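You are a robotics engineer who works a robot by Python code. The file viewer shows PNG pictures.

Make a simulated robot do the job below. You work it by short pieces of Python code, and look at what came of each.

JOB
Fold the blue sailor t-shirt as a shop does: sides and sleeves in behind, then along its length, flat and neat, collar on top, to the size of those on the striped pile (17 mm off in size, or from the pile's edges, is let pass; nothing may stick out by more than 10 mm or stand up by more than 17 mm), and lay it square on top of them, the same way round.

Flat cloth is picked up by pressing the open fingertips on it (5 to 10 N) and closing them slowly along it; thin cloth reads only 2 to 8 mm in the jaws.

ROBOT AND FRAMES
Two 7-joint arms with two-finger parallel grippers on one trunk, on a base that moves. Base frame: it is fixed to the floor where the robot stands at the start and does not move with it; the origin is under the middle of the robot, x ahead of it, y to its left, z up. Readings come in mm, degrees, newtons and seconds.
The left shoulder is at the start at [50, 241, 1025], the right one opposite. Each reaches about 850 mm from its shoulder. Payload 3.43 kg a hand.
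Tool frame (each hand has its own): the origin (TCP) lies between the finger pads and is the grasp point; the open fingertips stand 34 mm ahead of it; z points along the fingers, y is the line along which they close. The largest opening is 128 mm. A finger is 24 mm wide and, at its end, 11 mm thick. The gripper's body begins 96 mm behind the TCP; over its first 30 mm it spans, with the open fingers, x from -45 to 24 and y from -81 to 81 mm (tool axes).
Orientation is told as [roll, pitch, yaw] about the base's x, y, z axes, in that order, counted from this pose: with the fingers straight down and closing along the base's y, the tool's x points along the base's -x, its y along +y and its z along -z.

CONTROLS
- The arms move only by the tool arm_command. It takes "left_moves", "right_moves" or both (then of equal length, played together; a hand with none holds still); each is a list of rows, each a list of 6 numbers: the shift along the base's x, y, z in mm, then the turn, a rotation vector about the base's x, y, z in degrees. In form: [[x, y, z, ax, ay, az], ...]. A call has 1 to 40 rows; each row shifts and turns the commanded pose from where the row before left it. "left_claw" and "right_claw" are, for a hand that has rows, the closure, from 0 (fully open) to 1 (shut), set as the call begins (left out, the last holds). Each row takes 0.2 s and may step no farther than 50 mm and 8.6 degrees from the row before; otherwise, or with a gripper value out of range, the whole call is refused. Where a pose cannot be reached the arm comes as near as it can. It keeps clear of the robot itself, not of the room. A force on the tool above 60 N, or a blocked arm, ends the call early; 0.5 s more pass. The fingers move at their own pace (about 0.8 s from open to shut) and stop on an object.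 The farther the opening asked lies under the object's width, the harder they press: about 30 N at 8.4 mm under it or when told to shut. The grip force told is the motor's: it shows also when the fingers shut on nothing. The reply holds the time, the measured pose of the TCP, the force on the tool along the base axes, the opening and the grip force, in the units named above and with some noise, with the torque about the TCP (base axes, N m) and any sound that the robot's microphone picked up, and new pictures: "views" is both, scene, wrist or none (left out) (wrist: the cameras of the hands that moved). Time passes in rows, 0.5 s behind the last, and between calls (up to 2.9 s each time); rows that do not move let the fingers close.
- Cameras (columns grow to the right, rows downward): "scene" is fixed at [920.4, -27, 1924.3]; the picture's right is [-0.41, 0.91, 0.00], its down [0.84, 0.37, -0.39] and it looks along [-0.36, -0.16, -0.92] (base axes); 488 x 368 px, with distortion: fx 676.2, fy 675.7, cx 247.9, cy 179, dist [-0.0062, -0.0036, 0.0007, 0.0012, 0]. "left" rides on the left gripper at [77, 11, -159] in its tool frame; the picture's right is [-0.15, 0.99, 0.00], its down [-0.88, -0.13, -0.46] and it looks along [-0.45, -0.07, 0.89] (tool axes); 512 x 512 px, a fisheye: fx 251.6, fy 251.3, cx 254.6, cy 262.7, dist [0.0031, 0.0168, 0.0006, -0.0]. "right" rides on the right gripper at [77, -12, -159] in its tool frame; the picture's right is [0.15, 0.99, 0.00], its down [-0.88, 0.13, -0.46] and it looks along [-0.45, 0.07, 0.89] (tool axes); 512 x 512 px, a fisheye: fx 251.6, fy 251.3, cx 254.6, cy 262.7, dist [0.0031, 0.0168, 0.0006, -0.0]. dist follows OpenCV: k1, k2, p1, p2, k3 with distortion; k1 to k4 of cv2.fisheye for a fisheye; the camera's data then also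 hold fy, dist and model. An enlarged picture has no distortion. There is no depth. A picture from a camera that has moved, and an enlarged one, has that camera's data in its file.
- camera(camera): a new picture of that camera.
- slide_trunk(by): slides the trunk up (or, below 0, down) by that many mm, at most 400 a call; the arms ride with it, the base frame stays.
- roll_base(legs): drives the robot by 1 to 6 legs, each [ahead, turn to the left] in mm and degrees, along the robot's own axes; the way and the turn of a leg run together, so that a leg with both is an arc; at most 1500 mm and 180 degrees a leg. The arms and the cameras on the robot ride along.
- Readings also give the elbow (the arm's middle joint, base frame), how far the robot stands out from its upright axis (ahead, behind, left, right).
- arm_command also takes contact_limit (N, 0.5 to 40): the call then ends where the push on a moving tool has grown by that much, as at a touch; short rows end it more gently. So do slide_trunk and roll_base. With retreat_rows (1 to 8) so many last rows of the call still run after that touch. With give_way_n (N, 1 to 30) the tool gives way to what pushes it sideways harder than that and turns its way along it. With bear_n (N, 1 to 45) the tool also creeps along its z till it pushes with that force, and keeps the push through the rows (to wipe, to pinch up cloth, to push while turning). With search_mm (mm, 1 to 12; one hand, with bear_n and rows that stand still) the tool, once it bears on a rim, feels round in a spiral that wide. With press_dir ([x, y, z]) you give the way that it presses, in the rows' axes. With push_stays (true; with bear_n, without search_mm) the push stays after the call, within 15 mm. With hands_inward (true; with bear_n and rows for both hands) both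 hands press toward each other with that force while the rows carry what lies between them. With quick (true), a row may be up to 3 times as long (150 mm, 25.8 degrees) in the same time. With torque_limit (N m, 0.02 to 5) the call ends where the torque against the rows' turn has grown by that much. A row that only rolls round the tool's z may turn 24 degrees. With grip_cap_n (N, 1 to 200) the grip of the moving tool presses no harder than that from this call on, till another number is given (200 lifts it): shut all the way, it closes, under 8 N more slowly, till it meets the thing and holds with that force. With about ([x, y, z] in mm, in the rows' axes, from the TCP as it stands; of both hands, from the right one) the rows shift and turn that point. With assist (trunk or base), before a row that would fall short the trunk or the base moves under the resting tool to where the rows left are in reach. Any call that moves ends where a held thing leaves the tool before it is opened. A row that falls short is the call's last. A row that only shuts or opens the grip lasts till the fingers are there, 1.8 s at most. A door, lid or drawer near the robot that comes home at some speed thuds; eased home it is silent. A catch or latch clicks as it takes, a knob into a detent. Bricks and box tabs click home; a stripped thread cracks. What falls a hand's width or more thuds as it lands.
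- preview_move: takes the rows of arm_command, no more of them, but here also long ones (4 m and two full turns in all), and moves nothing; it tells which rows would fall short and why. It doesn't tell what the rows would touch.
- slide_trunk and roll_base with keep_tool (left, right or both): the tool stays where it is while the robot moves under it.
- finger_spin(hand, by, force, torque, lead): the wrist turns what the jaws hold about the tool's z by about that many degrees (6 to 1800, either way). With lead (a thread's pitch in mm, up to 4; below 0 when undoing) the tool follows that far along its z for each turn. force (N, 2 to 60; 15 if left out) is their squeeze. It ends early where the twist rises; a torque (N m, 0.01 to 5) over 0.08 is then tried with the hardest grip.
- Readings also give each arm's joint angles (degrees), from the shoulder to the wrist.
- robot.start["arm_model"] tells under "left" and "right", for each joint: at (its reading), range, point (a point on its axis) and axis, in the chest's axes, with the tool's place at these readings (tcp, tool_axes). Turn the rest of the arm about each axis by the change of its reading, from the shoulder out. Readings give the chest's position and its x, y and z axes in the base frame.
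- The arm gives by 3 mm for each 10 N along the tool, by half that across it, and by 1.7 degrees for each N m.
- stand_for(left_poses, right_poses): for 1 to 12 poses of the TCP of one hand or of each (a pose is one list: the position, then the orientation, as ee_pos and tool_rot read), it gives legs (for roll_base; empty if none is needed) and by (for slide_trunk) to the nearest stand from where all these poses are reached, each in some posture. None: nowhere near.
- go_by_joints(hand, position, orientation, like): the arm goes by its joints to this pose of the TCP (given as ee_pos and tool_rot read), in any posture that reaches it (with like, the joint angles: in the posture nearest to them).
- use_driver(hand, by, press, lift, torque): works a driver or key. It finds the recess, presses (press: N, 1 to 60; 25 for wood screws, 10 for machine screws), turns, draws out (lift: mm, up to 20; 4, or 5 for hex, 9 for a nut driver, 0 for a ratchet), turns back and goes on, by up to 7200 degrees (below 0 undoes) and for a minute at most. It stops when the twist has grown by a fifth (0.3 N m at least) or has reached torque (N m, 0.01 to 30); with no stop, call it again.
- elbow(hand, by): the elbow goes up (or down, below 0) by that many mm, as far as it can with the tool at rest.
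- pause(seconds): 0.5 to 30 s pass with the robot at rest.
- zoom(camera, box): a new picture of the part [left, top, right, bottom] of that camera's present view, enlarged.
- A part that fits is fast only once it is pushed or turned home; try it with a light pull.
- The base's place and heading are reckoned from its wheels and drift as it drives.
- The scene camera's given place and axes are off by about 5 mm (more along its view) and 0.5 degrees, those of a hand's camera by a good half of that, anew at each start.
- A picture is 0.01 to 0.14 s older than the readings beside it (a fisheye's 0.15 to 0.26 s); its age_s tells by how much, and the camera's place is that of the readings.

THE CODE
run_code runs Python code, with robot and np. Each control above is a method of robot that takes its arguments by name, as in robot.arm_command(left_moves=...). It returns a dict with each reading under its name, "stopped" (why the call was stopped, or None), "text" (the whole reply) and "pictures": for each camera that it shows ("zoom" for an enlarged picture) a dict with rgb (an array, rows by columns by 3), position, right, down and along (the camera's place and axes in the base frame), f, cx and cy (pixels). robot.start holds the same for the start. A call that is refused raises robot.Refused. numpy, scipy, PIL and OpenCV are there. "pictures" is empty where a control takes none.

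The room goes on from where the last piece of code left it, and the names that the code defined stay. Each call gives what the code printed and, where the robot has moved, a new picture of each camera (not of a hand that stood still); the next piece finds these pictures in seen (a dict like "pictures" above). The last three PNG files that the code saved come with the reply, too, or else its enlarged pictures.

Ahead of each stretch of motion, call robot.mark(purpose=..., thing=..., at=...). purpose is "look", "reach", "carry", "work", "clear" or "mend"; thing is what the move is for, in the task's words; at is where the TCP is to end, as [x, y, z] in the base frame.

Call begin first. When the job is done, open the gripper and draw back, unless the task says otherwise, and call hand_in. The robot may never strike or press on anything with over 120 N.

Request:
begin()

```text
The code runs in /workdir/runs/start0.
time: 0.0
left_ee_pos: [440.4, -19.8, 1017.5]
left_tool_rot: [-0.1, 0.0, 0.2]
left_contact_force: [0.0, 0.0, 0.0]
left_moment: [0.0, 0.0, 0.0]
left_gripper_width: 128.0
left_grasp_force: 0.1
left_joint angles: [124.6, 4.3, -96.5, 70.2, -56.2, 98.1, -113.4]
left_elbow: [307.0, 245.0, 1199.0]
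right_ee_pos: [338.3, -281.8, 982.7]
right_tool_rot: [0.0, 0.0, 0.0]
right_contact_force: [0.0, 0.0, 0.0]
right_moment: [0.0, 0.0, 0.0]
right_gripper_width: 128.0
right_grasp_force: 0.1
right_joint angles: [150.3, 60.6, -121.6, 117.7, -55.8, 98.2, -128.4]
right_elbow: [142.0, -503.0, 1165.0]
trunk travel left (down, up): [-196.0, 205.0]
robot x, y, heading: [2.3, -2.4, 0.0]
stands out: [480.0, 280.0, 310.0, 570.0]
chest position: [0.0, 0.0, 1025.0]
chest axes: [[1.0, 0.0, 0.0], [0.0, 1.0, 0.0], [0.0, 0.0, 1.0]]
at 0 s; pictures: scene, right, left
```

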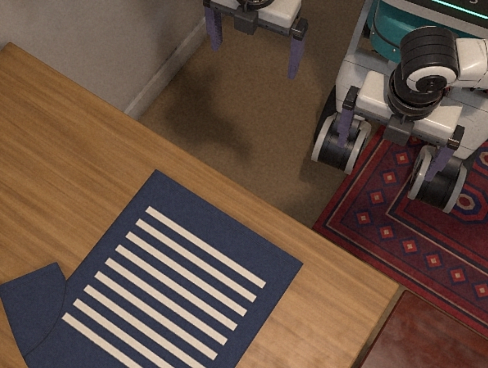

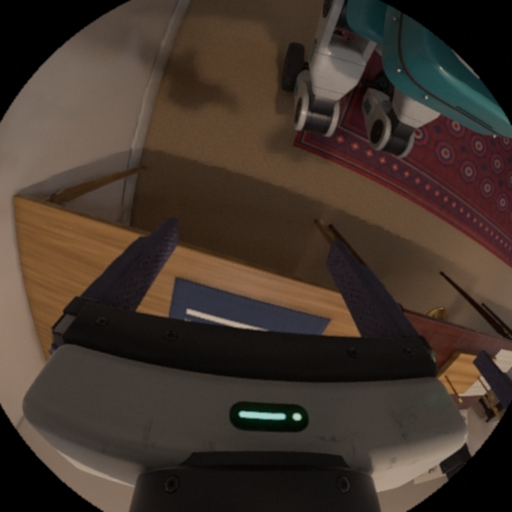

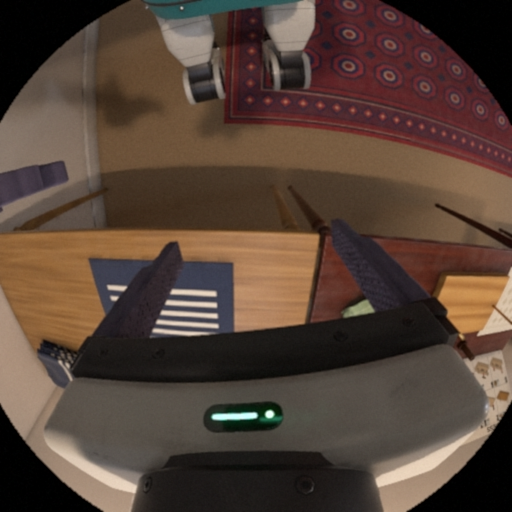

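```python
import os, json
s=robot.start
for k,v in s.items():
    if k not in('pictures','text'): print(k, v)
for k,p in s['pictures'].items():
    print(k,{a:(b if a!='rgb' else b.shape) for a,b in p.items()})
print([m for m in dir(robot) if not m.startswith('_')])
from PIL import Image
for k,p in s['pictures'].items():
    im=Image.fromarray(p['rgb']); im.resize((im.width*2,im.height*2),Image.LANCZOS).save(f'{k}0.png')
```

```text
stopped None
time 0.0
left_ee_pos [440.4, -19.8, 1017.5]
left_tool_rot [-0.1, 0.0, 0.2]
left_contact_force [0.0, 0.0, 0.0]
left_moment [0.0, 0.0, 0.0]
left_gripper_width 128.0
left_grasp_force 0.1
left_joint angles [124.6, 4.3, -96.5, 70.2, -56.2, 98.1, -113.4]
left_elbow [307.0, 245.0, 1199.0]
right_ee_pos [338.3, -281.8, 982.7]
right_tool_rot [0.0, 0.0, 0.0]
right_contact_force [0.0, 0.0, 0.0]
right_moment [0.0, 0.0, 0.0]
right_gripper_width 128.0
right_grasp_force 0.1
right_joint angles [150.3, 60.6, -121.6, 117.7, -55.8, 98.2, -128.4]
right_elbow [142.0, -503.0, 1165.0]
trunk travel left (down, up) [-196.0, 205.0]
robot x, y, heading [2.3, -2.4, 0.0]
stands out [480.0, 280.0, 310.0, 570.0]
chest position [0.0, 0.0, 1025.0]
chest axes [[1.0, 0.0, 0.0], [0.0, 1.0, 0.0], [0.0, 0.0, 1.0]]
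arm_model {'left': {'at': [124.58, 4.32, -96.49, 70.25, -56.22, 98.15, -113.38], 'range': [[-66.0, 170.0], [-23.0, 147.0], [-147.0, 147.0], [2.0, 144.0], [-164.0, 164.0], [-115.0, 115.0], [-172.0, 172.0]], 'point': [[50.0, 176.8, 0.0], [50.0, 241.2, 0.0], [126.4, 248.2, 52.6], [307.0, 244.7, 174.4], [359.6, 165.7, 199.2], [440.4, -19.3, 228.5], [440.4, -19.4, 173.5]], 'axis': [[0.0, -1.0, 0.0], [-0.5675, 0.0, 0.8233], [-0.821, -0.0753, -0.5659], [0.5569, 0.1127, -0.8229], [-0.3958, 0.9071, -0.1436], [0.9166, 0.3998, -0.0007], [-0.0001, 0.002, 1.0]], 'slides': [False, False, False, False, False, False, False], 'tcp': [440.4, -19.8, -7.5], 'tool_axes': [[-1.0, -0.0032, -0.0001], [-0.0032, 1.0, -0.002], [0.0001, -0.002, -1.0]]}, 'right': {'at': [150.26, 60.65, -121.56, 117.73, -55.79, 98.2, -128.4], 'range': [[-66.0, 170.0], [-23.0, 147.0], [-147.0, 147.0], [2.0, 144.0], [-164.0, 164.0], [-115.0, 115.0], [-172.0, 172.0]], 'point': [[50.0, -176.7, 0.0], [50.0, -241.1, 0.0], [72.6, -322.2, 39.6], [141.8, -503.0, 139.6], [212.9, -440.1, 164.5], [338.4, -282.0, 193.6], [338.4, -281.9, 138.6]], 'axis': [[0.0, -1.0, 0.0], [0.8683, 0.0, -0.4961], [0.2432, -0.8716, 0.4256], [-0.5135, 0.2565, 0.8189], [0.6152, 0.7753, 0.1429], [-0.7834, 0.6216, 0.0006], [-0.0003, 0.0005, -1.0]], 'slides': [False, False, False, False, False, False, False], 'tcp': [338.3, -281.8, -42.4], 'tool_axes': [[-1.0, 0.0005, 0.0003], [0.0005, 1.0, 0.0005], [-0.0003, 0.0005, -1.0]]}}
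scene {'position': array([ 920.4,  -27. , 1924.3]), 'right': array([-0.4062,  0.9138,  0.    ]), 'down': array([ 0.8419,  0.3742, -0.3889]), 'along': array([-0.3554, -0.158 , -0.9213]), 'f': 676.2, 'cx': 247.9, 'cy': 179.0, 'fy': 675.7, 'dist': array([-0.0062, -0.0036,  0.0007,  0.0012,  0.    ]), 'model': 'radial', 'age_s': 0.104, 'rgb': (368, 488, 3)}
right {'position': array([ 261.1, -294. , 1141.4]), 'right': array([-1.456e-01,  9.894e-01, -8.000e-04]), 'down': array([0.8805, 0.13  , 0.4559]), 'along': array([ 0.4511,  0.0656, -0.89  ]), 'f': 251.6, 'cx': 254.6, 'cy': 262.7, 'fy': 251.3, 'dist': array([ 0.0031,  0.0168,  0.0006, -0.    ]), 'model': 'fisheye', 'age_s': 0.183, 'rgb': (512, 512, 3)}
left {'position': array([ 363.9,   -8.4, 1176.7]), 'right': array([ 0.1436,  0.9896, -0.0033]), 'down': array([ 0.8806, -0.1264,  0.4568]), 'along': array([ 0.4516, -0.0684, -0.8895]), 'f': 251.6, 'cx': 254.6, 'cy': 262.7, 'fy': 251.3, 'dist': array([ 0.0031,  0.0168,  0.0006, -0.    ]), 'model': 'fisheye', 'age_s': 0.16, 'rgb': (512, 512, 3)}
['Refused', 'start']
at 0 s; pictures: scene0.png, right0.png, left0.png
```

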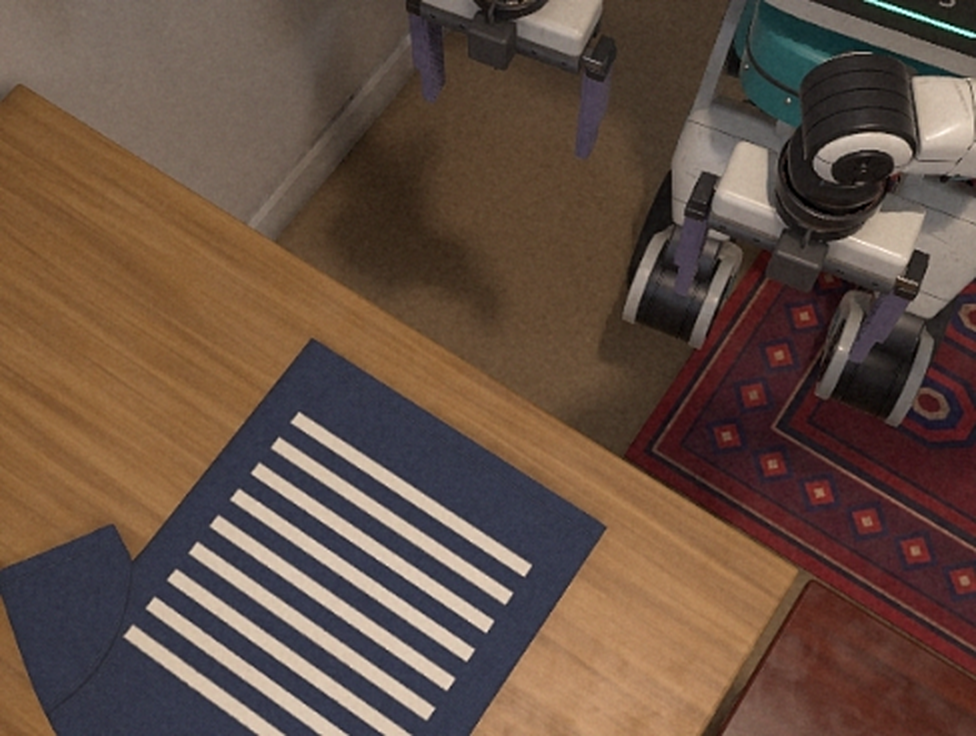

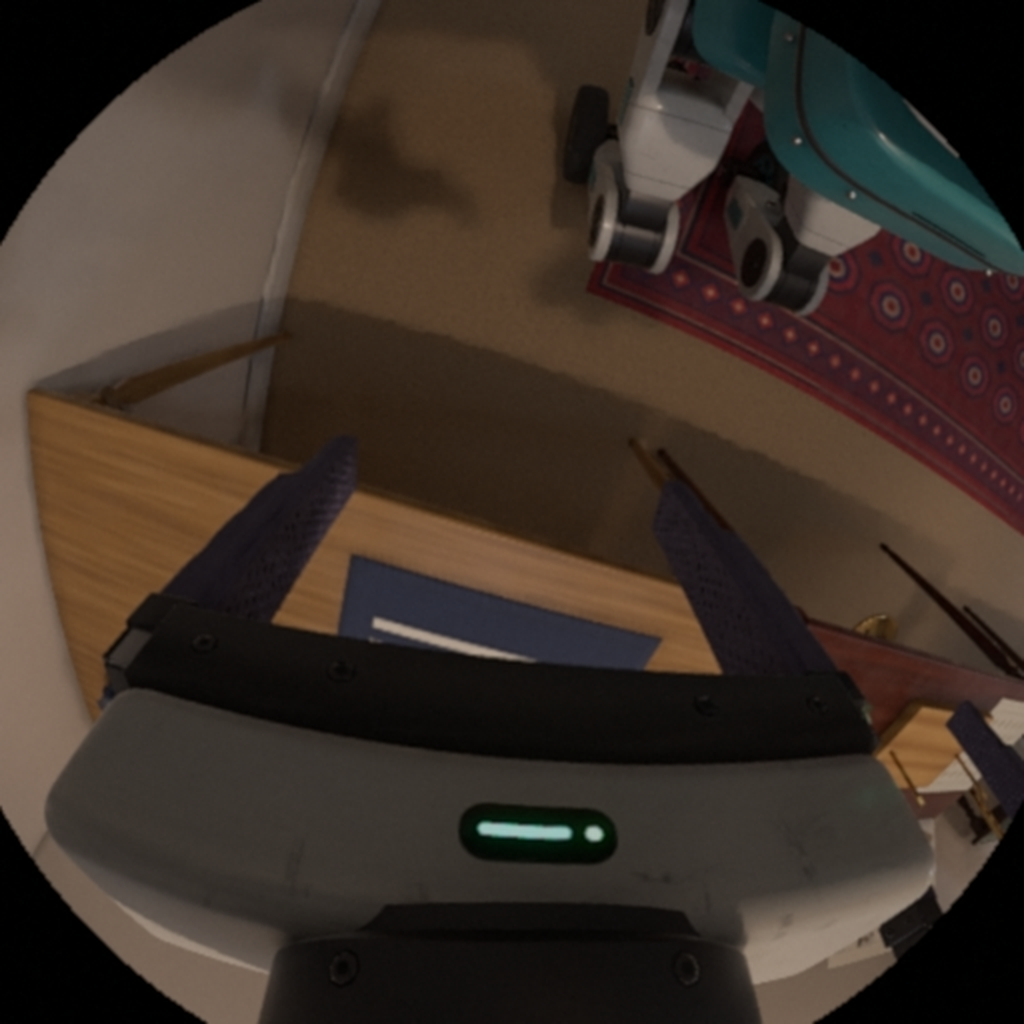

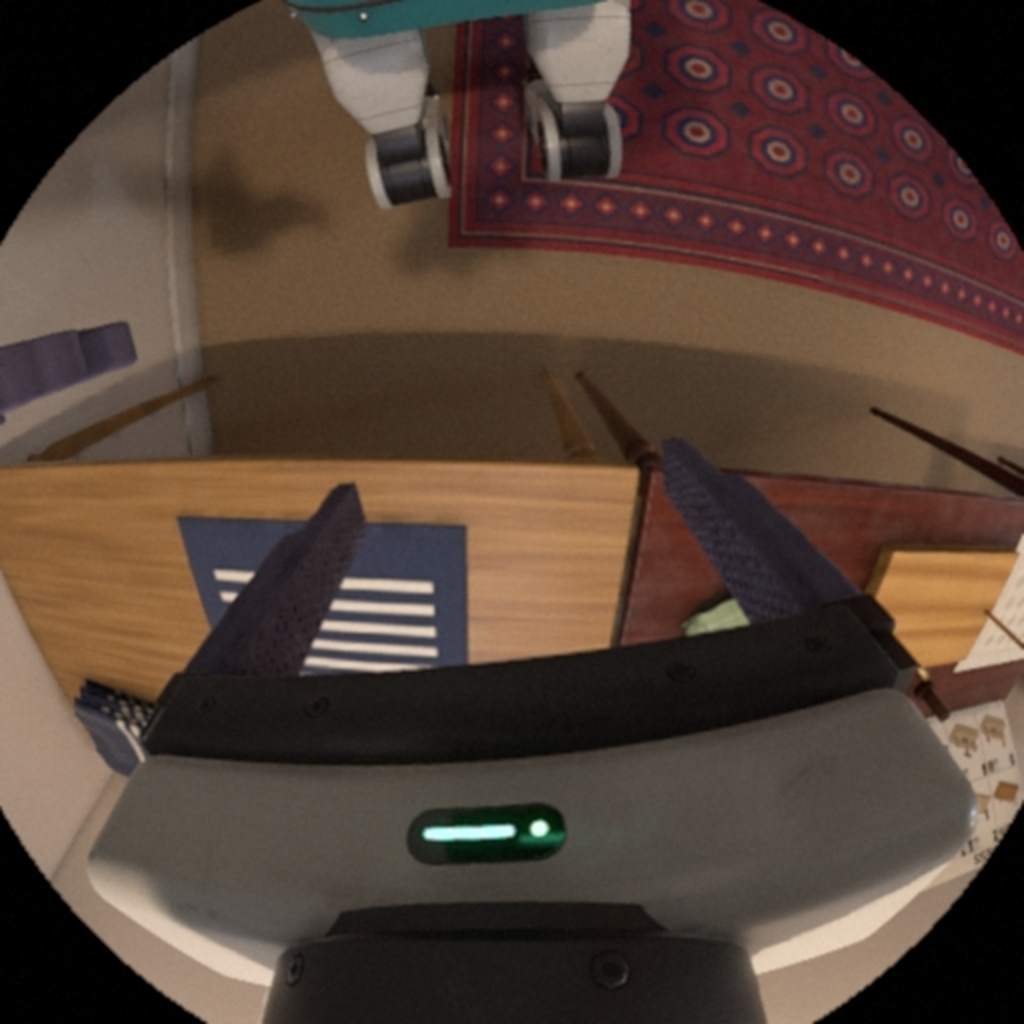

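```python
lib = r'''
import numpy as np, cv2, pickle
from PIL import Image
from scipy.spatial.transform import Rotation as Rot
def camR(p):
    R=np.array([p['right'],p['down'],p['along']],float)
    U,_,Vt=np.linalg.svd(R); return U@Vt
def Kof(p): return np.array([[p['f'],0,p['cx']],[0,p.get('fy',p['f']),p['cy']],[0,0,1.]])
def proj(p,X):
    X=np.asarray(X,float); sh=X.shape[:-1]; X=X.reshape(-1,3)
    c=(X-np.array(p['position']))@camR(p).T
    m=p.get('model'); fx=p['f']; fy=p.get('fy',fx)
    if m=='fisheye':
        r=np.hypot(c[:,0],c[:,1]); th=np.arctan2(r,c[:,2]); k=p['dist']
        td=th*(1+k[0]*th**2+k[1]*th**4+k[2]*th**6+k[3]*th**8)
        s=td/np.maximum(r,1e-9); x=c[:,0]*s; y=c[:,1]*s
    else:
        x=c[:,0]/c[:,2]; y=c[:,1]/c[:,2]
        if m=='radial':
            k1,k2,p1,p2,k3=p['dist']; r2=x*x+y*y; g=1+k1*r2+k2*r2**2+k3*r2**3
            x,y=x*g+2*p1*x*y+p2*(r2+2*x*x), y*g+p1*(r2+2*y*y)+2*p2*x*y
    return np.stack([fx*x+p['cx'],fy*y+p['cy']],-1).reshape(sh+(2,))
def ray(p,uv):
    uv=np.asarray(uv,float); sh=uv.shape[:-1]; uv=uv.reshape(-1,2)
    m=p.get('model'); fx=p['f']; fy=p.get('fy',fx)
    x=(uv[:,0]-p['cx'])/fx; y=(uv[:,1]-p['cy'])/fy
    if m=='fisheye':
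        td=np.hypot(x,y); th=td.copy(); k=p['dist']
        for _ in range(30):
            f=th*(1+k[0]*th**2+k[1]*th**4+k[2]*th**6+k[3]*th**8)-td
            d=1+3*k[0]*th**2+5*k[1]*th**4+7*k[2]*th**6+9*k[3]*th**8
            th=th-f/d
        s=np.sin(th)/np.maximum(td,1e-9); c=np.stack([x*s,y*s,np.cos(th)],-1)
    else:
        if m=='radial':
            q=cv2.undistortPoints(uv.reshape(-1,1,2),Kof(p),np.array(p['dist'],float)).reshape(-1,2); x,y=q[:,0],q[:,1]
        c=np.stack([x,y,np.ones_like(x)],-1); c/=np.linalg.norm(c,axis=1)[:,None]
    return (c@camR(p)).reshape(sh+(3,))
def onz(p,uv,z):
    d=ray(p,uv); o=np.array(p['position'],float)
    t=(z-o[2])/d[...,2]; return o+d*t[...,None]
def tri(obs):
    A=np.zeros((3,3)); b=np.zeros(3); L=[]
    for p,uv in obs:
        d=ray(p,uv); o=np.array(p['position'],float); M=np.eye(3)-np.outer(d,d); A+=M; b+=M@o; L.append((M,o))
    X=np.linalg.solve(A,b); return X,[round(float(np.linalg.norm(M@(X-o))),1) for M,o in L]
def ortho(p,z,xr,yr,s=1.0,grid=50,gain=1.0):
    # picture up = +x, picture left = +y ; s px per mm
    xs=xr[1]-(np.arange(int((xr[1]-xr[0])*s)))/s; ys=yr[1]-(np.arange(int((yr[1]-yr[0])*s)))/s
    XX,YY=np.meshgrid(xs,ys,indexing='ij'); P=np.stack([XX,YY,np.full_like(XX,z)],-1)
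    uv=proj(p,P).astype(np.float32)
    im=cv2.remap(p['rgb'],uv[...,0],uv[...,1],cv2.INTER_CUBIC)
    if gain!=1: im=np.clip(255*(im/255.)**(1/gain),0,255).astype(np.uint8)
    if grid:
        ov=im.copy()
        for x in range(int(np.ceil(xr[0]/grid)*grid),int(xr[1])+1,grid):
            r=int(round((xr[1]-x)*s)); cv2.line(ov,(0,r),(im.shape[1],r),(0,255,0),1)
        for y in range(int(np.ceil(yr[0]/grid)*grid),int(yr[1])+1,grid):
            c=int(round((yr[1]-y)*s)); cv2.line(ov,(c,0),(c,im.shape[0]),(0,255,0),1)
        im=cv2.addWeighted(ov,0.25,im,0.75,0)
        for x in range(int(np.ceil(xr[0]/grid)*grid),int(xr[1])+1,grid):
            r=int(round((xr[1]-x)*s)); cv2.putText(im,str(x),(2,r-2),0,0.4,(255,255,0),1)
        for y in range(int(np.ceil(yr[0]/grid)*grid),int(yr[1])+1,grid):
            c=int(round((yr[1]-y)*s)); cv2.putText(im,str(y),(c+2,12),0,0.4,(255,255,0),1)
    return im
def save(im,name,scale=1,gain=1.0):
    if gain!=1: im=np.clip(255*(im/255.)**(1/gain),0,255).astype(np.uint8)
    I=Image.fromarray(im)
    if scale!=1: I=I.resize((int(I.width*scale),int(I.height*scale)),Image.LANCZOS)
    I.save(name)
'''
open('lib.py','w').write(lib); exec(lib)
P0=s['pictures']
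for name,o in {'hemR':[(P0['scene'],(156.3,169.5)),(P0['right'],(176,277.5)),(P0['left'],(89.5,258.7))],
 'hemL':[(P0['scene'],(303,263.5)),(P0['right'],(330.5,318.5)),(P0['left'],(233,262.7))],
 'tabR':[(P0['scene'],(10,42)),(P0['right'],(14,195.5))],
 'tabL':[(P0['scene'],(402,285)),(P0['left'],(319,233))]}.items():
    print(name,tri(o))
z=robot.zoom(camera='left',box=[20,310,110,400]); save(z['pictures']['zoom']['rgb'],'z1.png',gain=1.5)
print({a:(b if a!='rgb' else b.shape) for a,b in z['pictures']['zoom'].items()})
z=robot.zoom(camera='scene',box=[0,160,320,368]); save(z['pictures']['zoom']['rgb'],'z2.png',gain=1.3)
print({a:(b if a!='rgb' else b.shape) for a,b in z['pictures']['zoom'].items()})
print(z['text'])
```

```text
hemR (array([ 517.74534732, -403.01709624,  744.42878468]), [5.8, 5.0, 3.3])
hemL (array([576.43614664, -79.54428785, 739.15366921]), [7.9, 4.2, 5.2])
tabR (array([ 378.26893206, -813.7209337 ,  738.2764444 ]), [3.1, 3.1])
tabL (array([540.56498424,  96.05310579, 738.1335226 ]), [8.4, 8.4])
{'position': array([ 363.9,   -8.4, 1176.7]), 'right': array([ 0.1436,  0.9896, -0.0033]), 'down': array([ 0.8806, -0.1264,  0.4568]), 'along': array([ 0.4516, -0.0684, -0.8895]), 'f': 591.6, 'cx': 898.7, 'cy': -70.8, 'age_s': 0.16, 'rgb': (512, 512, 3)}
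{'position': array([ 920.4,  -27. , 1924.3]), 'right': array([-0.4062,  0.9138,  0.    ]), 'down': array([ 0.8419,  0.3742, -0.3889]), 'along': array([-0.3554, -0.158 , -0.9213]), 'f': 1029.2, 'cx': 378.2, 'cy': 82.7, 'age_s': 0.104, 'rgb': (372, 488, 3)}
1.52 times; it has an f, cx and cy of its own
at 0 s; pictures: z1.png, z2.png
```

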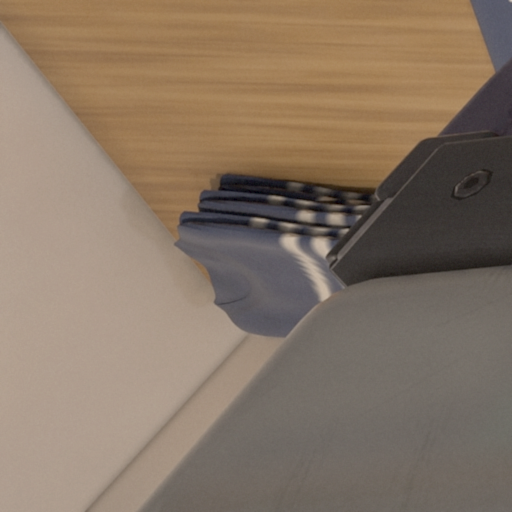

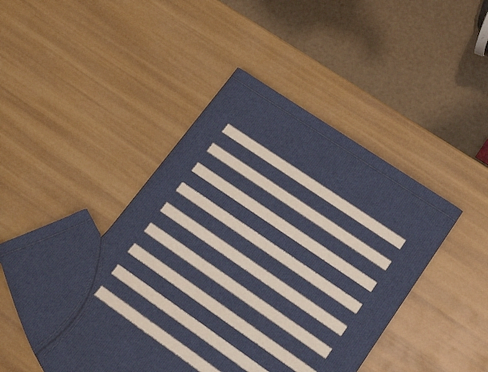

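```python
save(ortho(P0['scene'],740,(300,1200),(-900,300),0.8,100),'o1.png')
save(ortho(P0['left'],740,(300,1400),(-1100,500),0.6,100,gain=1.4),'o2.png')
save(ortho(P0['right'],740,(-200,1400),(-1100,500),0.6,100,gain=1.4),'o3.png')
print(onz(P0['right'],[[133,150],[133,225],[150,90],[180,10]],0), onz(P0['scene'],[[135,120],[205,50]],0))
print(onz(P0['left'],[[100,200],[98,100],[103,40]],0))
```

```text
[[ 333.93275083 -861.55437439    0.        ]
 [ 715.24809233 -859.92192382    0.        ]
 [  47.02744797 -800.12916513    0.        ]
 [-357.4155722  -719.88706076    0.        ]] [[ 137.31888229 -771.77234616    0.        ]
 [-193.83336891 -680.2771125     0.        ]]
[[ 468.93784607 -865.46209476    0.        ]
 [ -45.05934161 -735.60419755    0.        ]
 [-359.54128713 -657.826351      0.        ]]
at 0 s; pictures: o1.png, o2.png, o3.png
```

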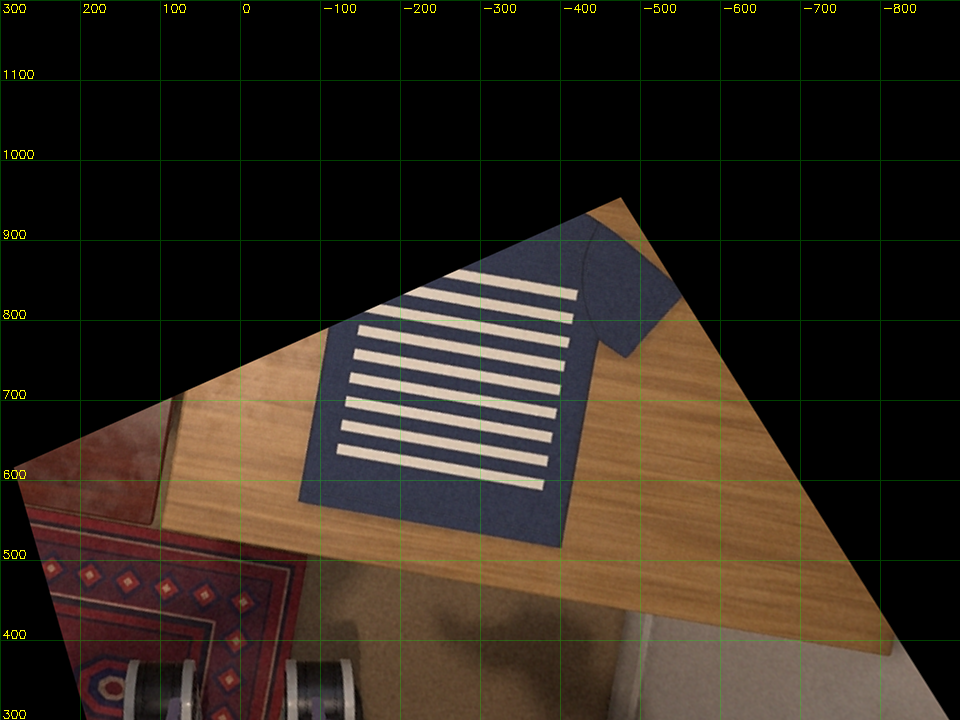

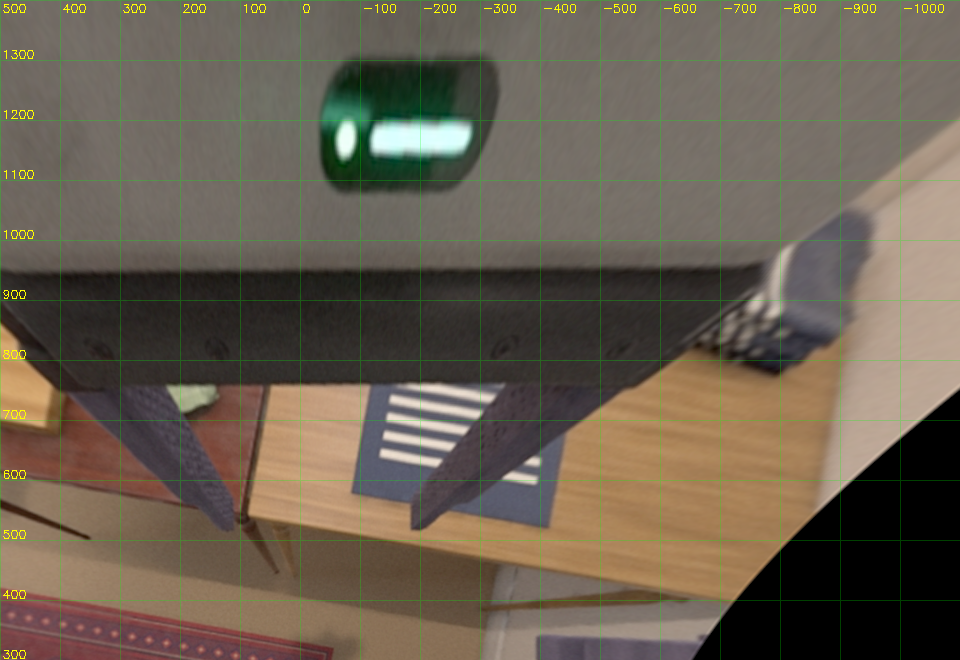

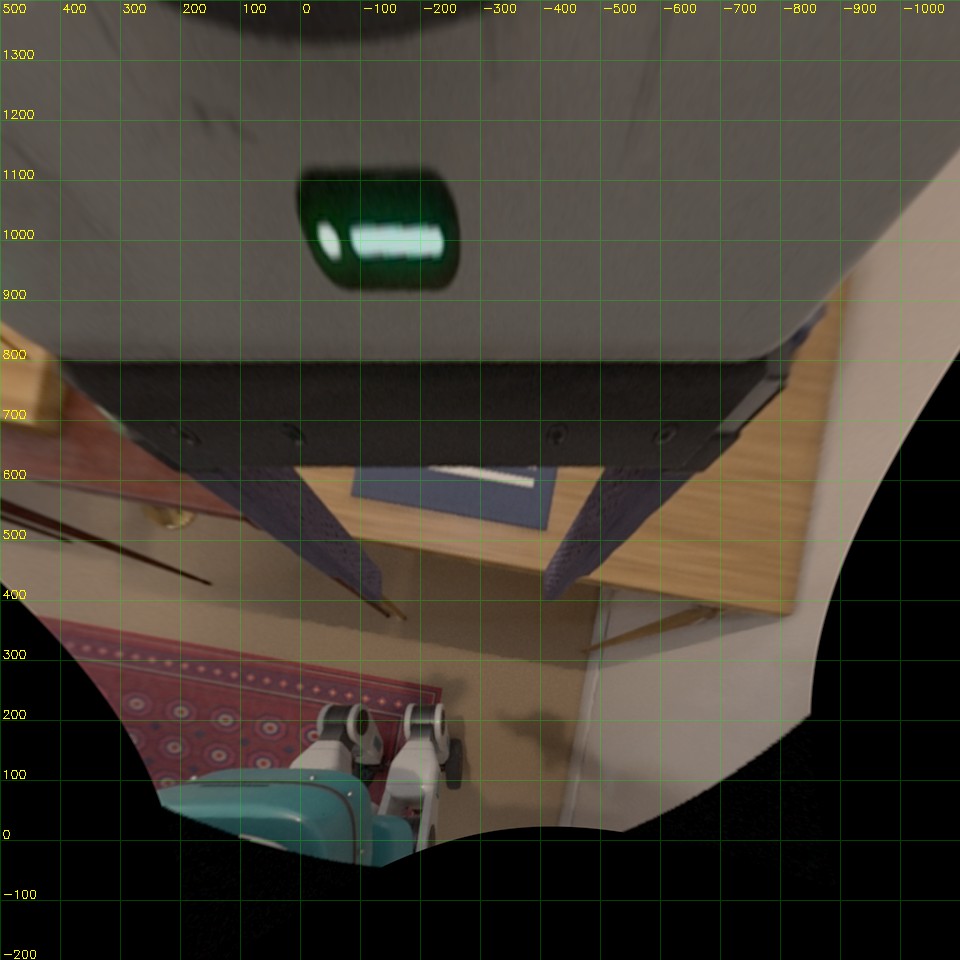

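```python
z=robot.zoom(camera='right',box=[260,0,512,200]); save(z['pictures']['zoom']['rgb'],'z1.png',2,gain=1.7); ZR=z['pictures']['zoom']
z=robot.zoom(camera='left',box=[130,0,350,130]); save(z['pictures']['zoom']['rgb'],'z2.png',2,gain=1.7); ZL=z['pictures']['zoom']
z=robot.zoom(camera='scene',box=[290,0,488,220]); save(z['pictures']['zoom']['rgb'],'z3.png',2,gain=1.4); ZS=z['pictures']['zoom']
print(onz(P0['right'],[[145,168],[316,219],[330,226]],0), onz(P0['left'],[[108,190],[273,185],[290,187]],0))
```

```text
[[ 418.83306342 -793.27772542    0.        ]
 [ 562.56744684   47.9290137     0.        ]
 [ 585.0949281   126.82665762    0.        ]] [[ 429.43190235 -795.77989867    0.        ]
 [ 569.30637344   44.78935039    0.        ]
 [ 588.66302027  123.25954443    0.        ]]
at 0 s; pictures: z1.png, z2.png, z3.png
```

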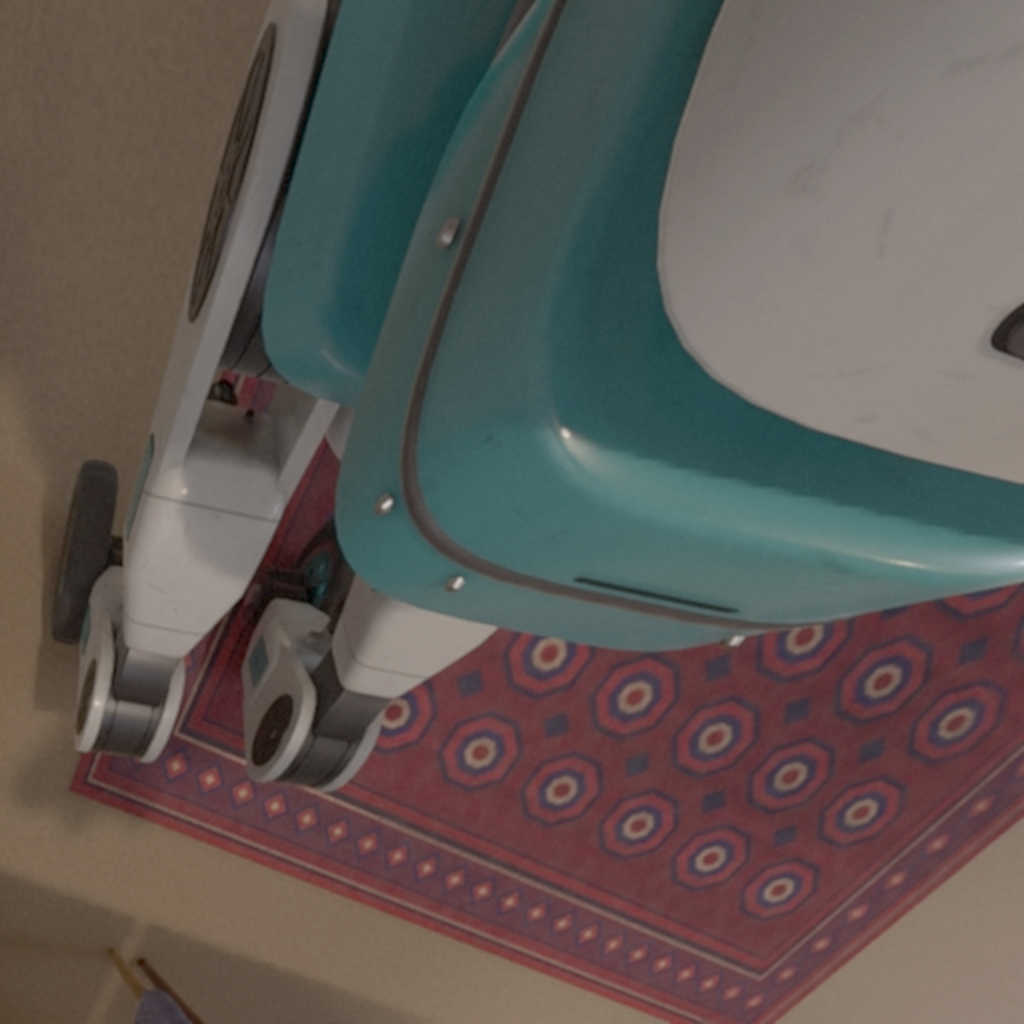

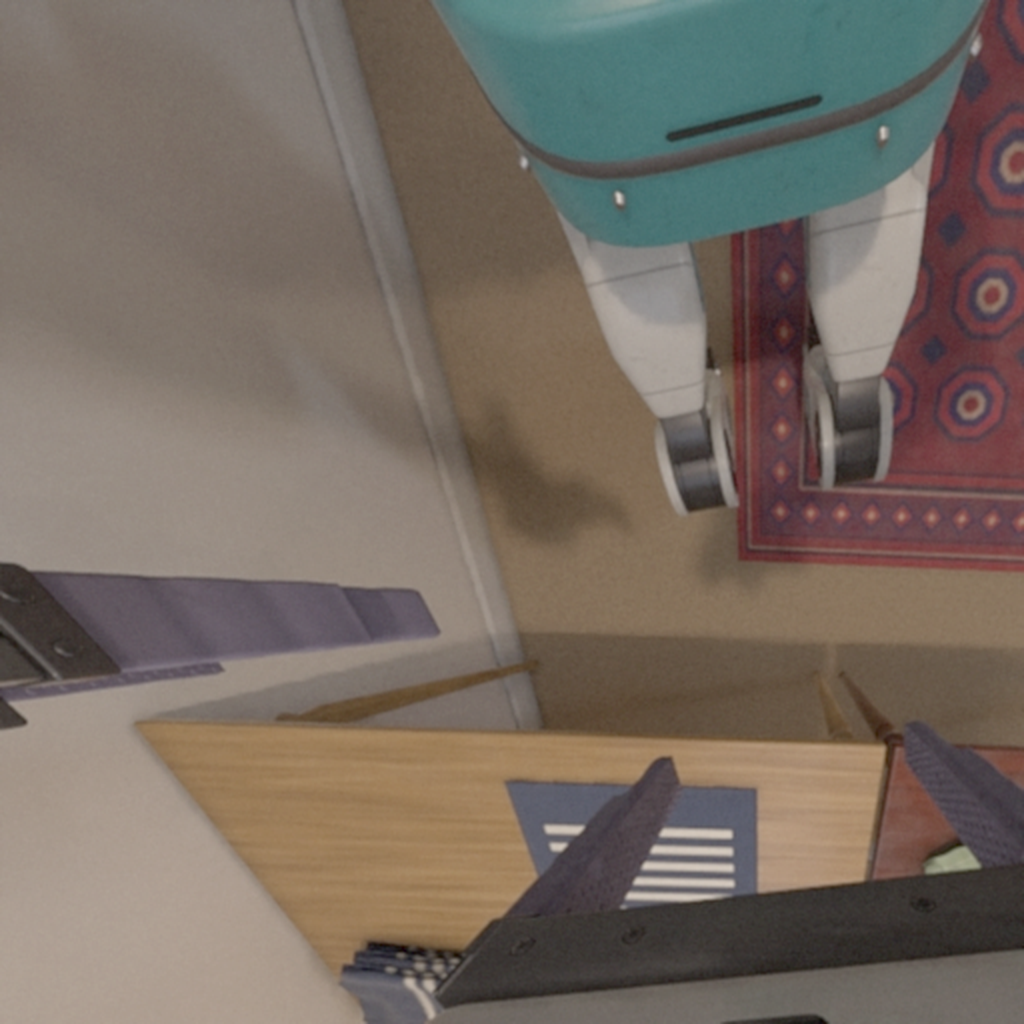

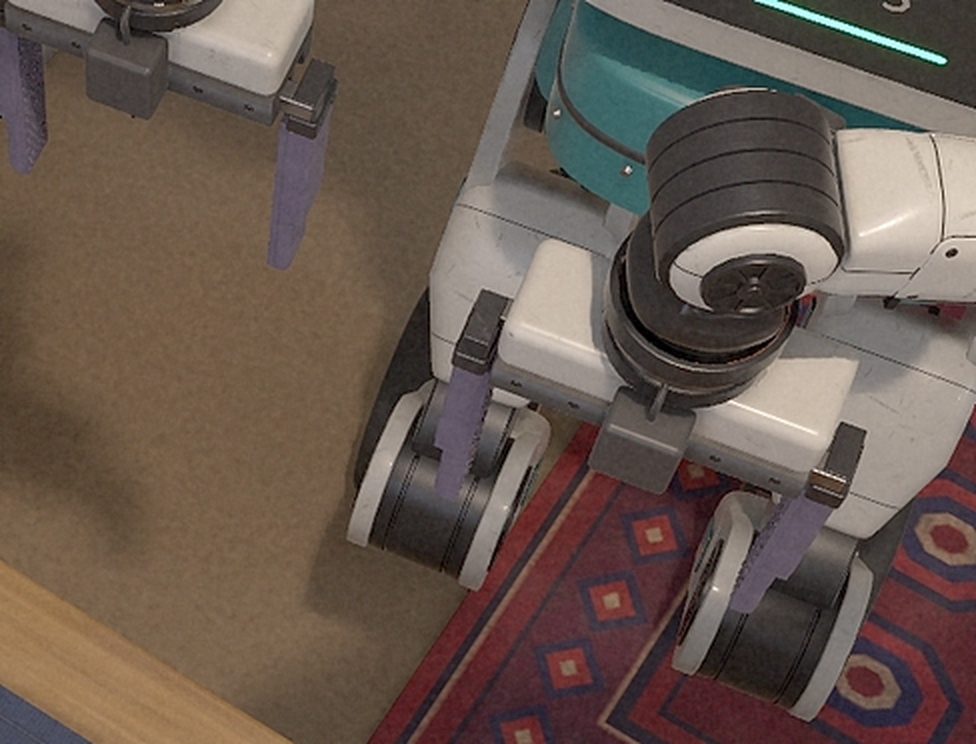

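```python
h=lambda *a: np.array(a)/2
print(tri([(ZR,h(455,583)),(ZL,h(620,199)),(ZS,h(627,171))]))
print(tri([(ZR,h(385,504)),(ZL,h(523,162)),(ZS,h(556,113))]))
print(tri([(ZR,h(735,641)),(ZL,h(883,134))]))
print('knee',tri([(ZR,h(80,750)),(ZL,h(683,514)),(ZS,h(352,540))]))
print('knee2',tri([(ZR,h(335,790)),(ZL,h(885,478)),(ZS,h(805,718))]))
print('wheel',onz(ZR,h(60,640),100),onz(ZR,h(85,465),100))
print('pelvis bottom',onz(ZL,h(640,246),700),onz(ZL,h(640,246),750),onz(ZR,h(420,605),700),onz(ZR,h(420,605),750))
a=onz(P0['scene'],[[10,42],[402,285]],740); print(a, np.degrees(np.arctan2(*(a[1]-a[0])[:2])))
a=onz(P0['left'],[[10,232.5],[319,233]],740); print(a, np.degrees(np.arctan2(*(a[1]-a[0])[:2])))
a=onz(P0['right'],[[14,195.5],[335,290]],740); print(a, np.degrees(np.arctan2(*(a[1]-a[0])[:2])))
```

```text
(array([136.64201977, -73.85165104, 820.98008011]), [1.2, 4.9, 5.7])
(array([ 116.80846036, -124.4260973 ,  823.10986043]), [1.9, 5.0, 5.9])
(array([139.75985235,  77.26239716, 825.43229481]), [1.6, 1.6])
knee (array([ 198.85790273, -173.86803474,  357.35723399]), [2.4, 5.7, 6.7])
knee2 (array([200.74683611, 185.61831102, 372.8589399 ]), [9.1, 6.2, 3.9])
wheel [  22.08027179 -207.36794868  100.        ] [-188.65945203 -214.39681877  100.        ]
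pelvis bottom [ 87.93382453 -93.92752237 700.        ] [116.87930129 -84.95673126 750.        ] [103.6772152  -10.06297811 700.        ] [121.50942916 -42.22621122 750.        ]
[[ 381.48571361 -809.50218662  740.        ]
 [ 539.52968843  104.17061376  740.        ]] 9.813717217895123
[[ 405.42764287 -667.21359881  740.        ]
 [ 540.50350412   87.18004831  740.        ]] 10.151365767946112
[[ 376.76047901 -815.78224121  740.        ]
 [ 501.3976884   -98.3693801   740.        ]] 9.855710089100794
at 0 s; pictures: none, as the robot has not moved
```

```python
lib2 = r'''
R0=np.diag([-1.,1,-1])
TH=-9.9
def Rz(a): return Rot.from_euler('z',a,degrees=True).as_matrix()
def Ry(a): return Rot.from_euler('y',a,degrees=True).as_matrix()
def Rx(a): return Rot.from_euler('x',a,degrees=True).as_matrix()
RT=Rz(TH)
def B(p): return np.asarray(p,float)@RT.T     # table frame -> base frame
def T(p): return np.asarray(p,float)@RT       # base -> table
def rpy2R(r): return Rot.from_euler('xyz',r,degrees=True).as_matrix()@R0
def R2rpy(R): return Rot.from_matrix(R@R0).as_euler('xyz',degrees=True)
def camT(p):
    q=dict(p)
    for k in('position','right','down','along'): q[k]=T(p[k])
    return q
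AM=robot.start['arm_model']
def fk(hand,q):
    m=AM[hand]; R=np.eye(3); t=np.zeros(3); pts=[]; axs=[]
    for i in range(7):
        a=np.array(m['axis'][i]); a=a/np.linalg.norm(a); p=np.array(m['point'][i])
        pts.append(R@p+t); axs.append(R@a)
        Ri=Rot.from_rotvec(a*np.radians(q[i]-m['at'][i])).as_matrix()
        t=R@(p-Ri@p)+t; R=R@Ri
    return R@np.array(m['tcp'])+t, R@np.array(m['tool_axes']).T, np.array(pts), np.array(axs)
'''
open('lib2.py','w').write(lib2); exec(lib2)
print(fk('right',AM['right']['at'])[:2])
r=robot.preview_move(right_moves=[[340,-70,120,0,-35,0]])
print(r)
```

```text
(array([ 338.3, -281.8,  -42.4]), array([[-1.e+00,  5.e-04, -3.e-04],
       [ 5.e-04,  1.e+00,  5.e-04],
       [ 3.e-04,  5.e-04, -1.e+00]]))
{'stopped': None, 'text': 'every row is in reach', 'every row is in reach': '', 'pictures': {}}
at 0 s; pictures: scene
```

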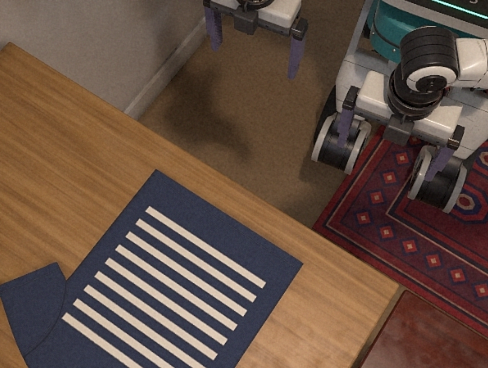

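```python
lib3 = r'''
ST={}
LOG=[]
def upd(r):
    for k,v in r.items():
        if k not in('text','pictures'): ST[k]=v
    LOG.append(r); return r
def pose(hand):  # table frame
    return T(ST[hand+'_ee_pos']), RT.T@rpy2R(ST[hand+'_tool_rot'])
def brief(r=None):
    if r is not None and r.get('stopped'): print('STOPPED:',r['stopped'])
    for h in('left','right'):
        p,R=pose(h)
        print(h[0],'uvz',p.round(1),'rpy',R2rpy(R).round(1),'F',T(ST[h+'_contact_force']).round(1),'w',ST[h+'_gripper_width'],'gf',ST[h+'_grasp_force'],'elb',T(ST[h+'_elbow']).round(),'q',np.round(ST[h+'_joint angles']))
    print('base',T(list(ST['robot x, y, heading'][:2])+[0])[:2].round(1),round(ST['robot x, y, heading'][2]-TH,1),'chest z',ST['chest position'][2],'out',ST['stands out'],'t',ST['time'])
def rows_from(poses):
    out=[]
    for (p0,Ra),(p1,Rb) in zip(poses[:-1],poses[1:]):
        out.append([float(x) for x in list(B(p1-p0))+list(B(Rot.from_matrix(Rb@Ra.T).as_rotvec(degrees=True)))])
    return out
def ease(n,a=0.25):
    t=np.linspace(0,1,400); v=np.minimum(1,np.minimum(t,1-t)/a+0.15); c=np.concatenate([[0],np.cumsum((v[1:]+v[:-1])/2)]); c/=c[-1]
    return np.interp(np.linspace(0,1,n+1),t,c)
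def curve(start,wps,rnd=30):
    """dense path through waypoints with rounded corners; returns f(s), cost"""
    from scipy.spatial.transform import Slerp
    from scipy.ndimage import gaussian_filter1d
    W=[start]+list(wps); P=np.array([w[0] for w in W],float); Rs=Rot.from_matrix(np.array([w[1] for w in W]))
    d=[max(np.linalg.norm(P[i+1]-P[i]),(Rs[i+1]*Rs[i].inv()).magnitude()*180/np.pi*5.8,1e-3) for i in range(len(W)-1)]
    c=np.concatenate([[0],np.cumsum(d)]); L=c[-1]; s=np.linspace(0,L,600)
    D=np.stack([np.interp(s,c,P[:,k]) for k in range(3)],1)
    if len(W)>2 and rnd>0:
        pad=599; E=np.concatenate([2*D[0]-D[:0:-1],D,2*D[-1]-D[-2::-1]])
        D=gaussian_filter1d(E,min(rnd/2/(L/599),120),axis=0)[pad:pad+600]
    sl=Slerp(c,Rs)
    def f(x):
        x=min(max(x,0),1)*L
        return np.array([np.interp(x,s,D[:,k]) for k in range(3)]), sl(min(x,c[-1])).as_matrix()
    return f,L
def plan(left=None,right=None,step=40,rnd=30,hold=0,start=None):
    fs={}
    for h,w in(('left',left),('right',right)):
        if w is not None: fs[h]=curve(start[h] if start and h in start else pose(h),w,rnd)
    L=max(v[1] for v in fs.values()); n=max(1,int(np.ceil(L/step*1.24)))
    e=ease(n) if n>2 else np.linspace(0,1,n+1)
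    return {h+'_moves':rows_from([f(x) for x in e])+[[0.]*6]*hold for h,(f,_) in fs.items()}
def go(left=None,right=None,step=40,rnd=30,hold=0,show=True,**kw):
    r=upd(robot.arm_command(**plan(left,right,step,rnd,hold),**kw))
    if show: brief(r)
    return r
def PS(u,v,z,roll=0,pitch=0,yaw=0): return (np.array([u,v,z],float),rpy2R([roll,pitch,yaw]))
def mark(purpose,thing,p): robot.mark(purpose=purpose,thing=thing,at=[float(round(x,1)) for x in B(p)])
def pic(c): return camT(robot.camera(camera=c)['pictures'][c])
def zoomT(c,pts,m=6):
    p=pic(c); uv=proj(p,np.array(pts,float)); lo=uv.min(0)-m; hi=uv.max(0)+m
    H,W=p['rgb'].shape[:2]
    box=[int(max(lo[0],0)),int(max(lo[1],0)),int(min(hi[0],W)),int(min(hi[1],H))]
    return camT(robot.zoom(camera=c,box=box)['pictures']['zoom'])
'''
open('lib3.py','w').write(lib3); exec(lib3)
upd(robot.start); brief()
tgt=PS(730,-260,1090,0,-35,-8)
print(robot.preview_move(**plan(right=[tgt]))['text'])
mark('look','blue sailor t-shirt and the striped pile',tgt[0])
r=go(right=[tgt])
print(r['text'])
p=pic('right'); LK1=p
save(ortho(p,740,(450,1350),(-850,300),0.85,100,gain=1.4),'o1.png')
save(p['rgb'],'r.png',2,gain=1.3)
```

```text
l uvz [ 437.2   56.2 1017.5] rpy [-0.1  0.  10.1] F [0. 0. 0.] w 128.0 gf 0.1 elb [ 260.  294. 1199.] q [ 125.    4.  -96.   70.  -56.   98. -113.]
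r uvz [ 381.7 -219.4  982.7] rpy [0.  0.  9.9] F [0. 0. 0.] w 128.0 gf 0.1 elb [ 226. -471. 1165.] q [ 150.   61. -122.  118.  -56.   98. -128.]
base [ 2.7 -2. ] 9.9 chest z 1025.0 out [480.0, 280.0, 310.0, 570.0] t 0.0
every row is in reach
l uvz [ 437.2   56.2 1017.5] rpy [-0.1  0.  10.1] F [-0.4  0.3 -0.9] w 128.0 gf 0.1 elb [ 260.  293. 1199.] q [ 125.    4.  -96.   70.  -56.   98. -113.]
r uvz [ 730.2 -259.9 1090.2] rpy [  0.1 -34.7  -8. ] F [ 1.2  0.4 -0.4] w 128.0 gf 0.1 elb [ 328. -340. 1191.] q [ 130.   32. -120.   50.  -78.   76. -149.]
base [ 2.7 -2. ] 9.9 chest z 1024.0 out [720.0, 280.0, 310.0, 460.0] t 2.9
time: 2.9
left_ee_pos: [440.4, -19.8, 1017.5]
left_tool_rot: [-0.1, 0.0, 0.2]
left_contact_force: [-0.3, 0.4, -0.9]
left_moment: [-0.07, 0.17, 0.02]
left_gripper_width: 128.0
left_grasp_force: 0.1
left_joint angles: [124.7, 4.3, -96.5, 70.1, -56.2, 98.3, -113.4]
left_elbow: [307.0, 244.0, 1199.0]
right_ee_pos: [674.6, -381.6, 1090.2]
right_tool_rot: [0.1, -34.7, -17.9]
right_contact_force: [1.3, 0.2, -0.4]
right_moment: [-0.11, 0.18, -0.12]
right_gripper_width: 128.0
right_grasp_force: 0.1
right_joint angles: [129.8, 32.0, -119.8, 50.1, -78.2, 76.4, -149.0]
right_elbow: [265.0, -391.0, 1191.0]
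right joints allow a turn about the tool's z of: [320.0, -20.0]
trunk travel left (down, up): [-196.0, 205.0]
robot x, y, heading: [2.3, -2.4, 0.0]
stands out: [720.0, 280.0, 310.0, 460.0]
chest position: [0.1, 0.1, 1024.0]
chest axes: [[1.0, 0.0, 0.0], [0.0, 1.0, -0.0001], [0.0, 0.0001, 1.0]]
at 3 s; pictures: scene, right, o1.png, r.png
```

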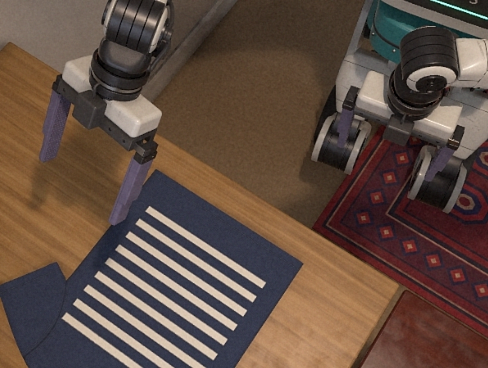

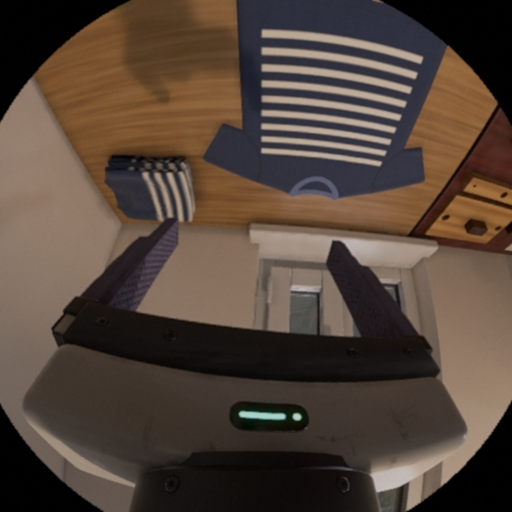

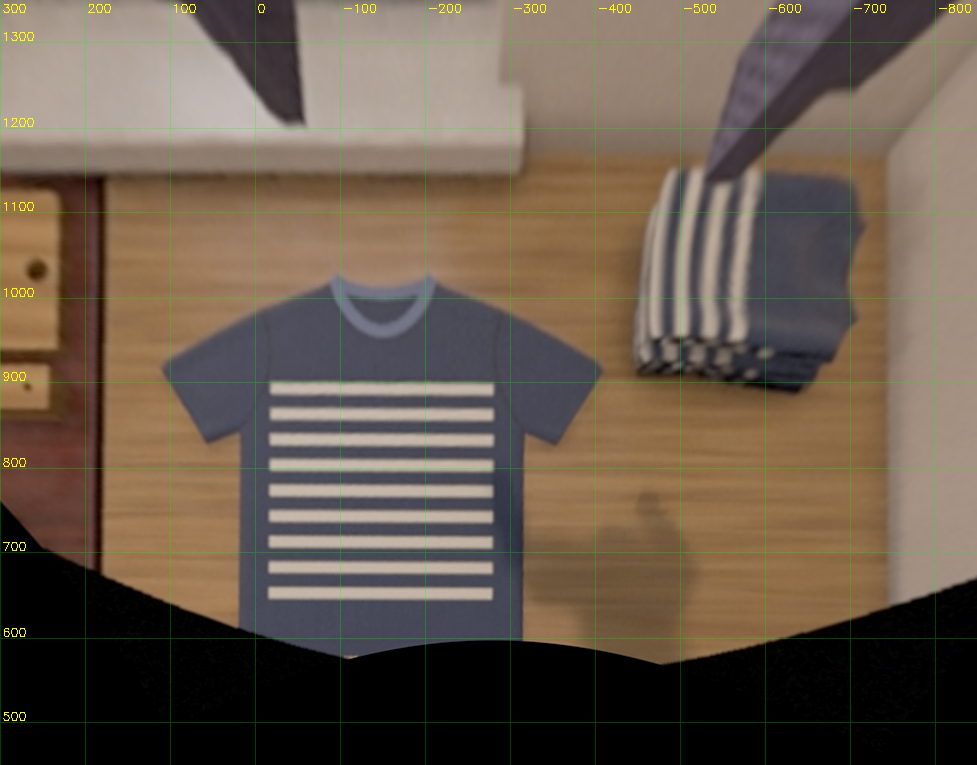

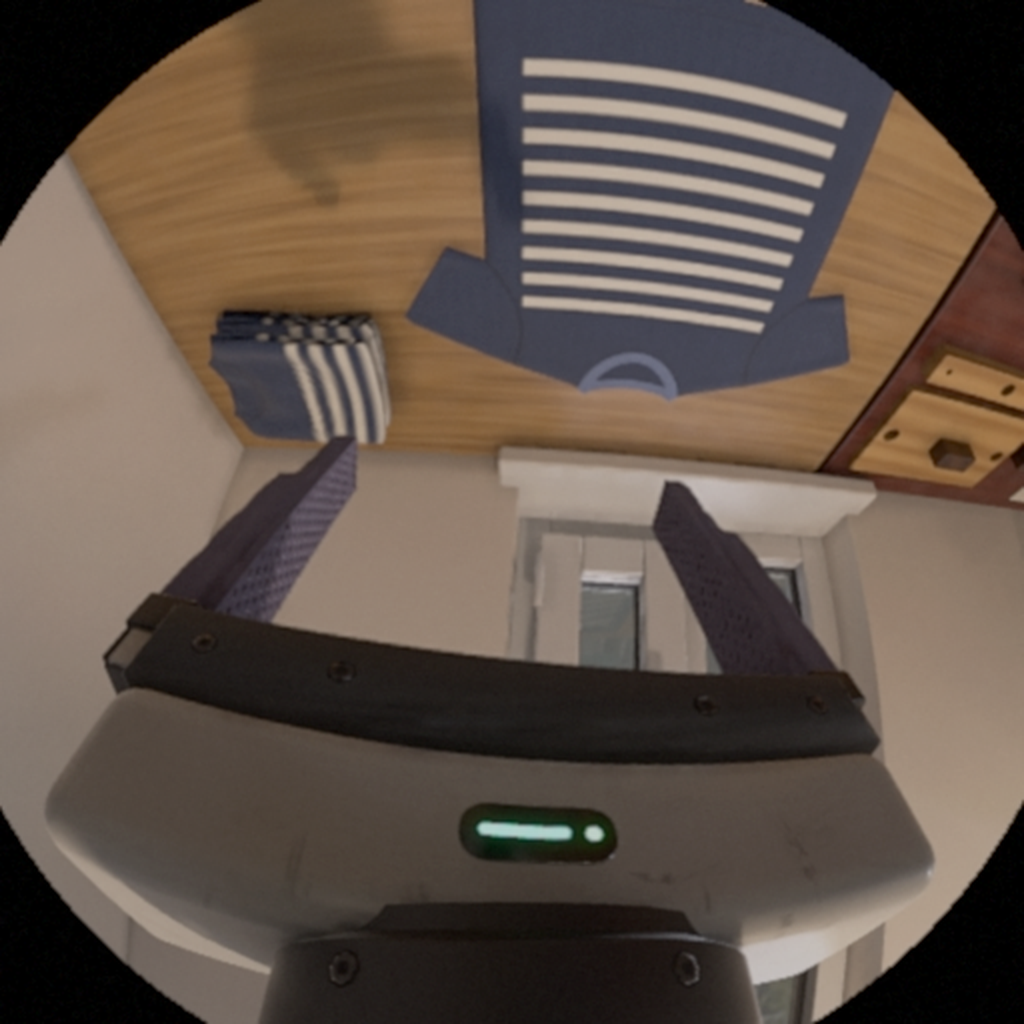

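```python
z=robot.zoom(camera='right',box=[95,135,205,245]); ZP1=camT(z['pictures']['zoom']); save(ZP1['rgb'],'z1.png',2,gain=1.5)
z=robot.zoom(camera='right',box=[195,20,435,215]); ZS1=camT(z['pictures']['zoom']); save(ortho(ZS1,740,(560,1100),(-450,150),1.7,50,gain=1.5),'z2.png')
z=robot.zoom(camera='right',box=[275,160,355,215]); save(z['pictures']['zoom']['rgb'],'z3.png',2,gain=1.5)
```

```text
at 3 s; pictures: z1.png, z2.png, z3.png
```

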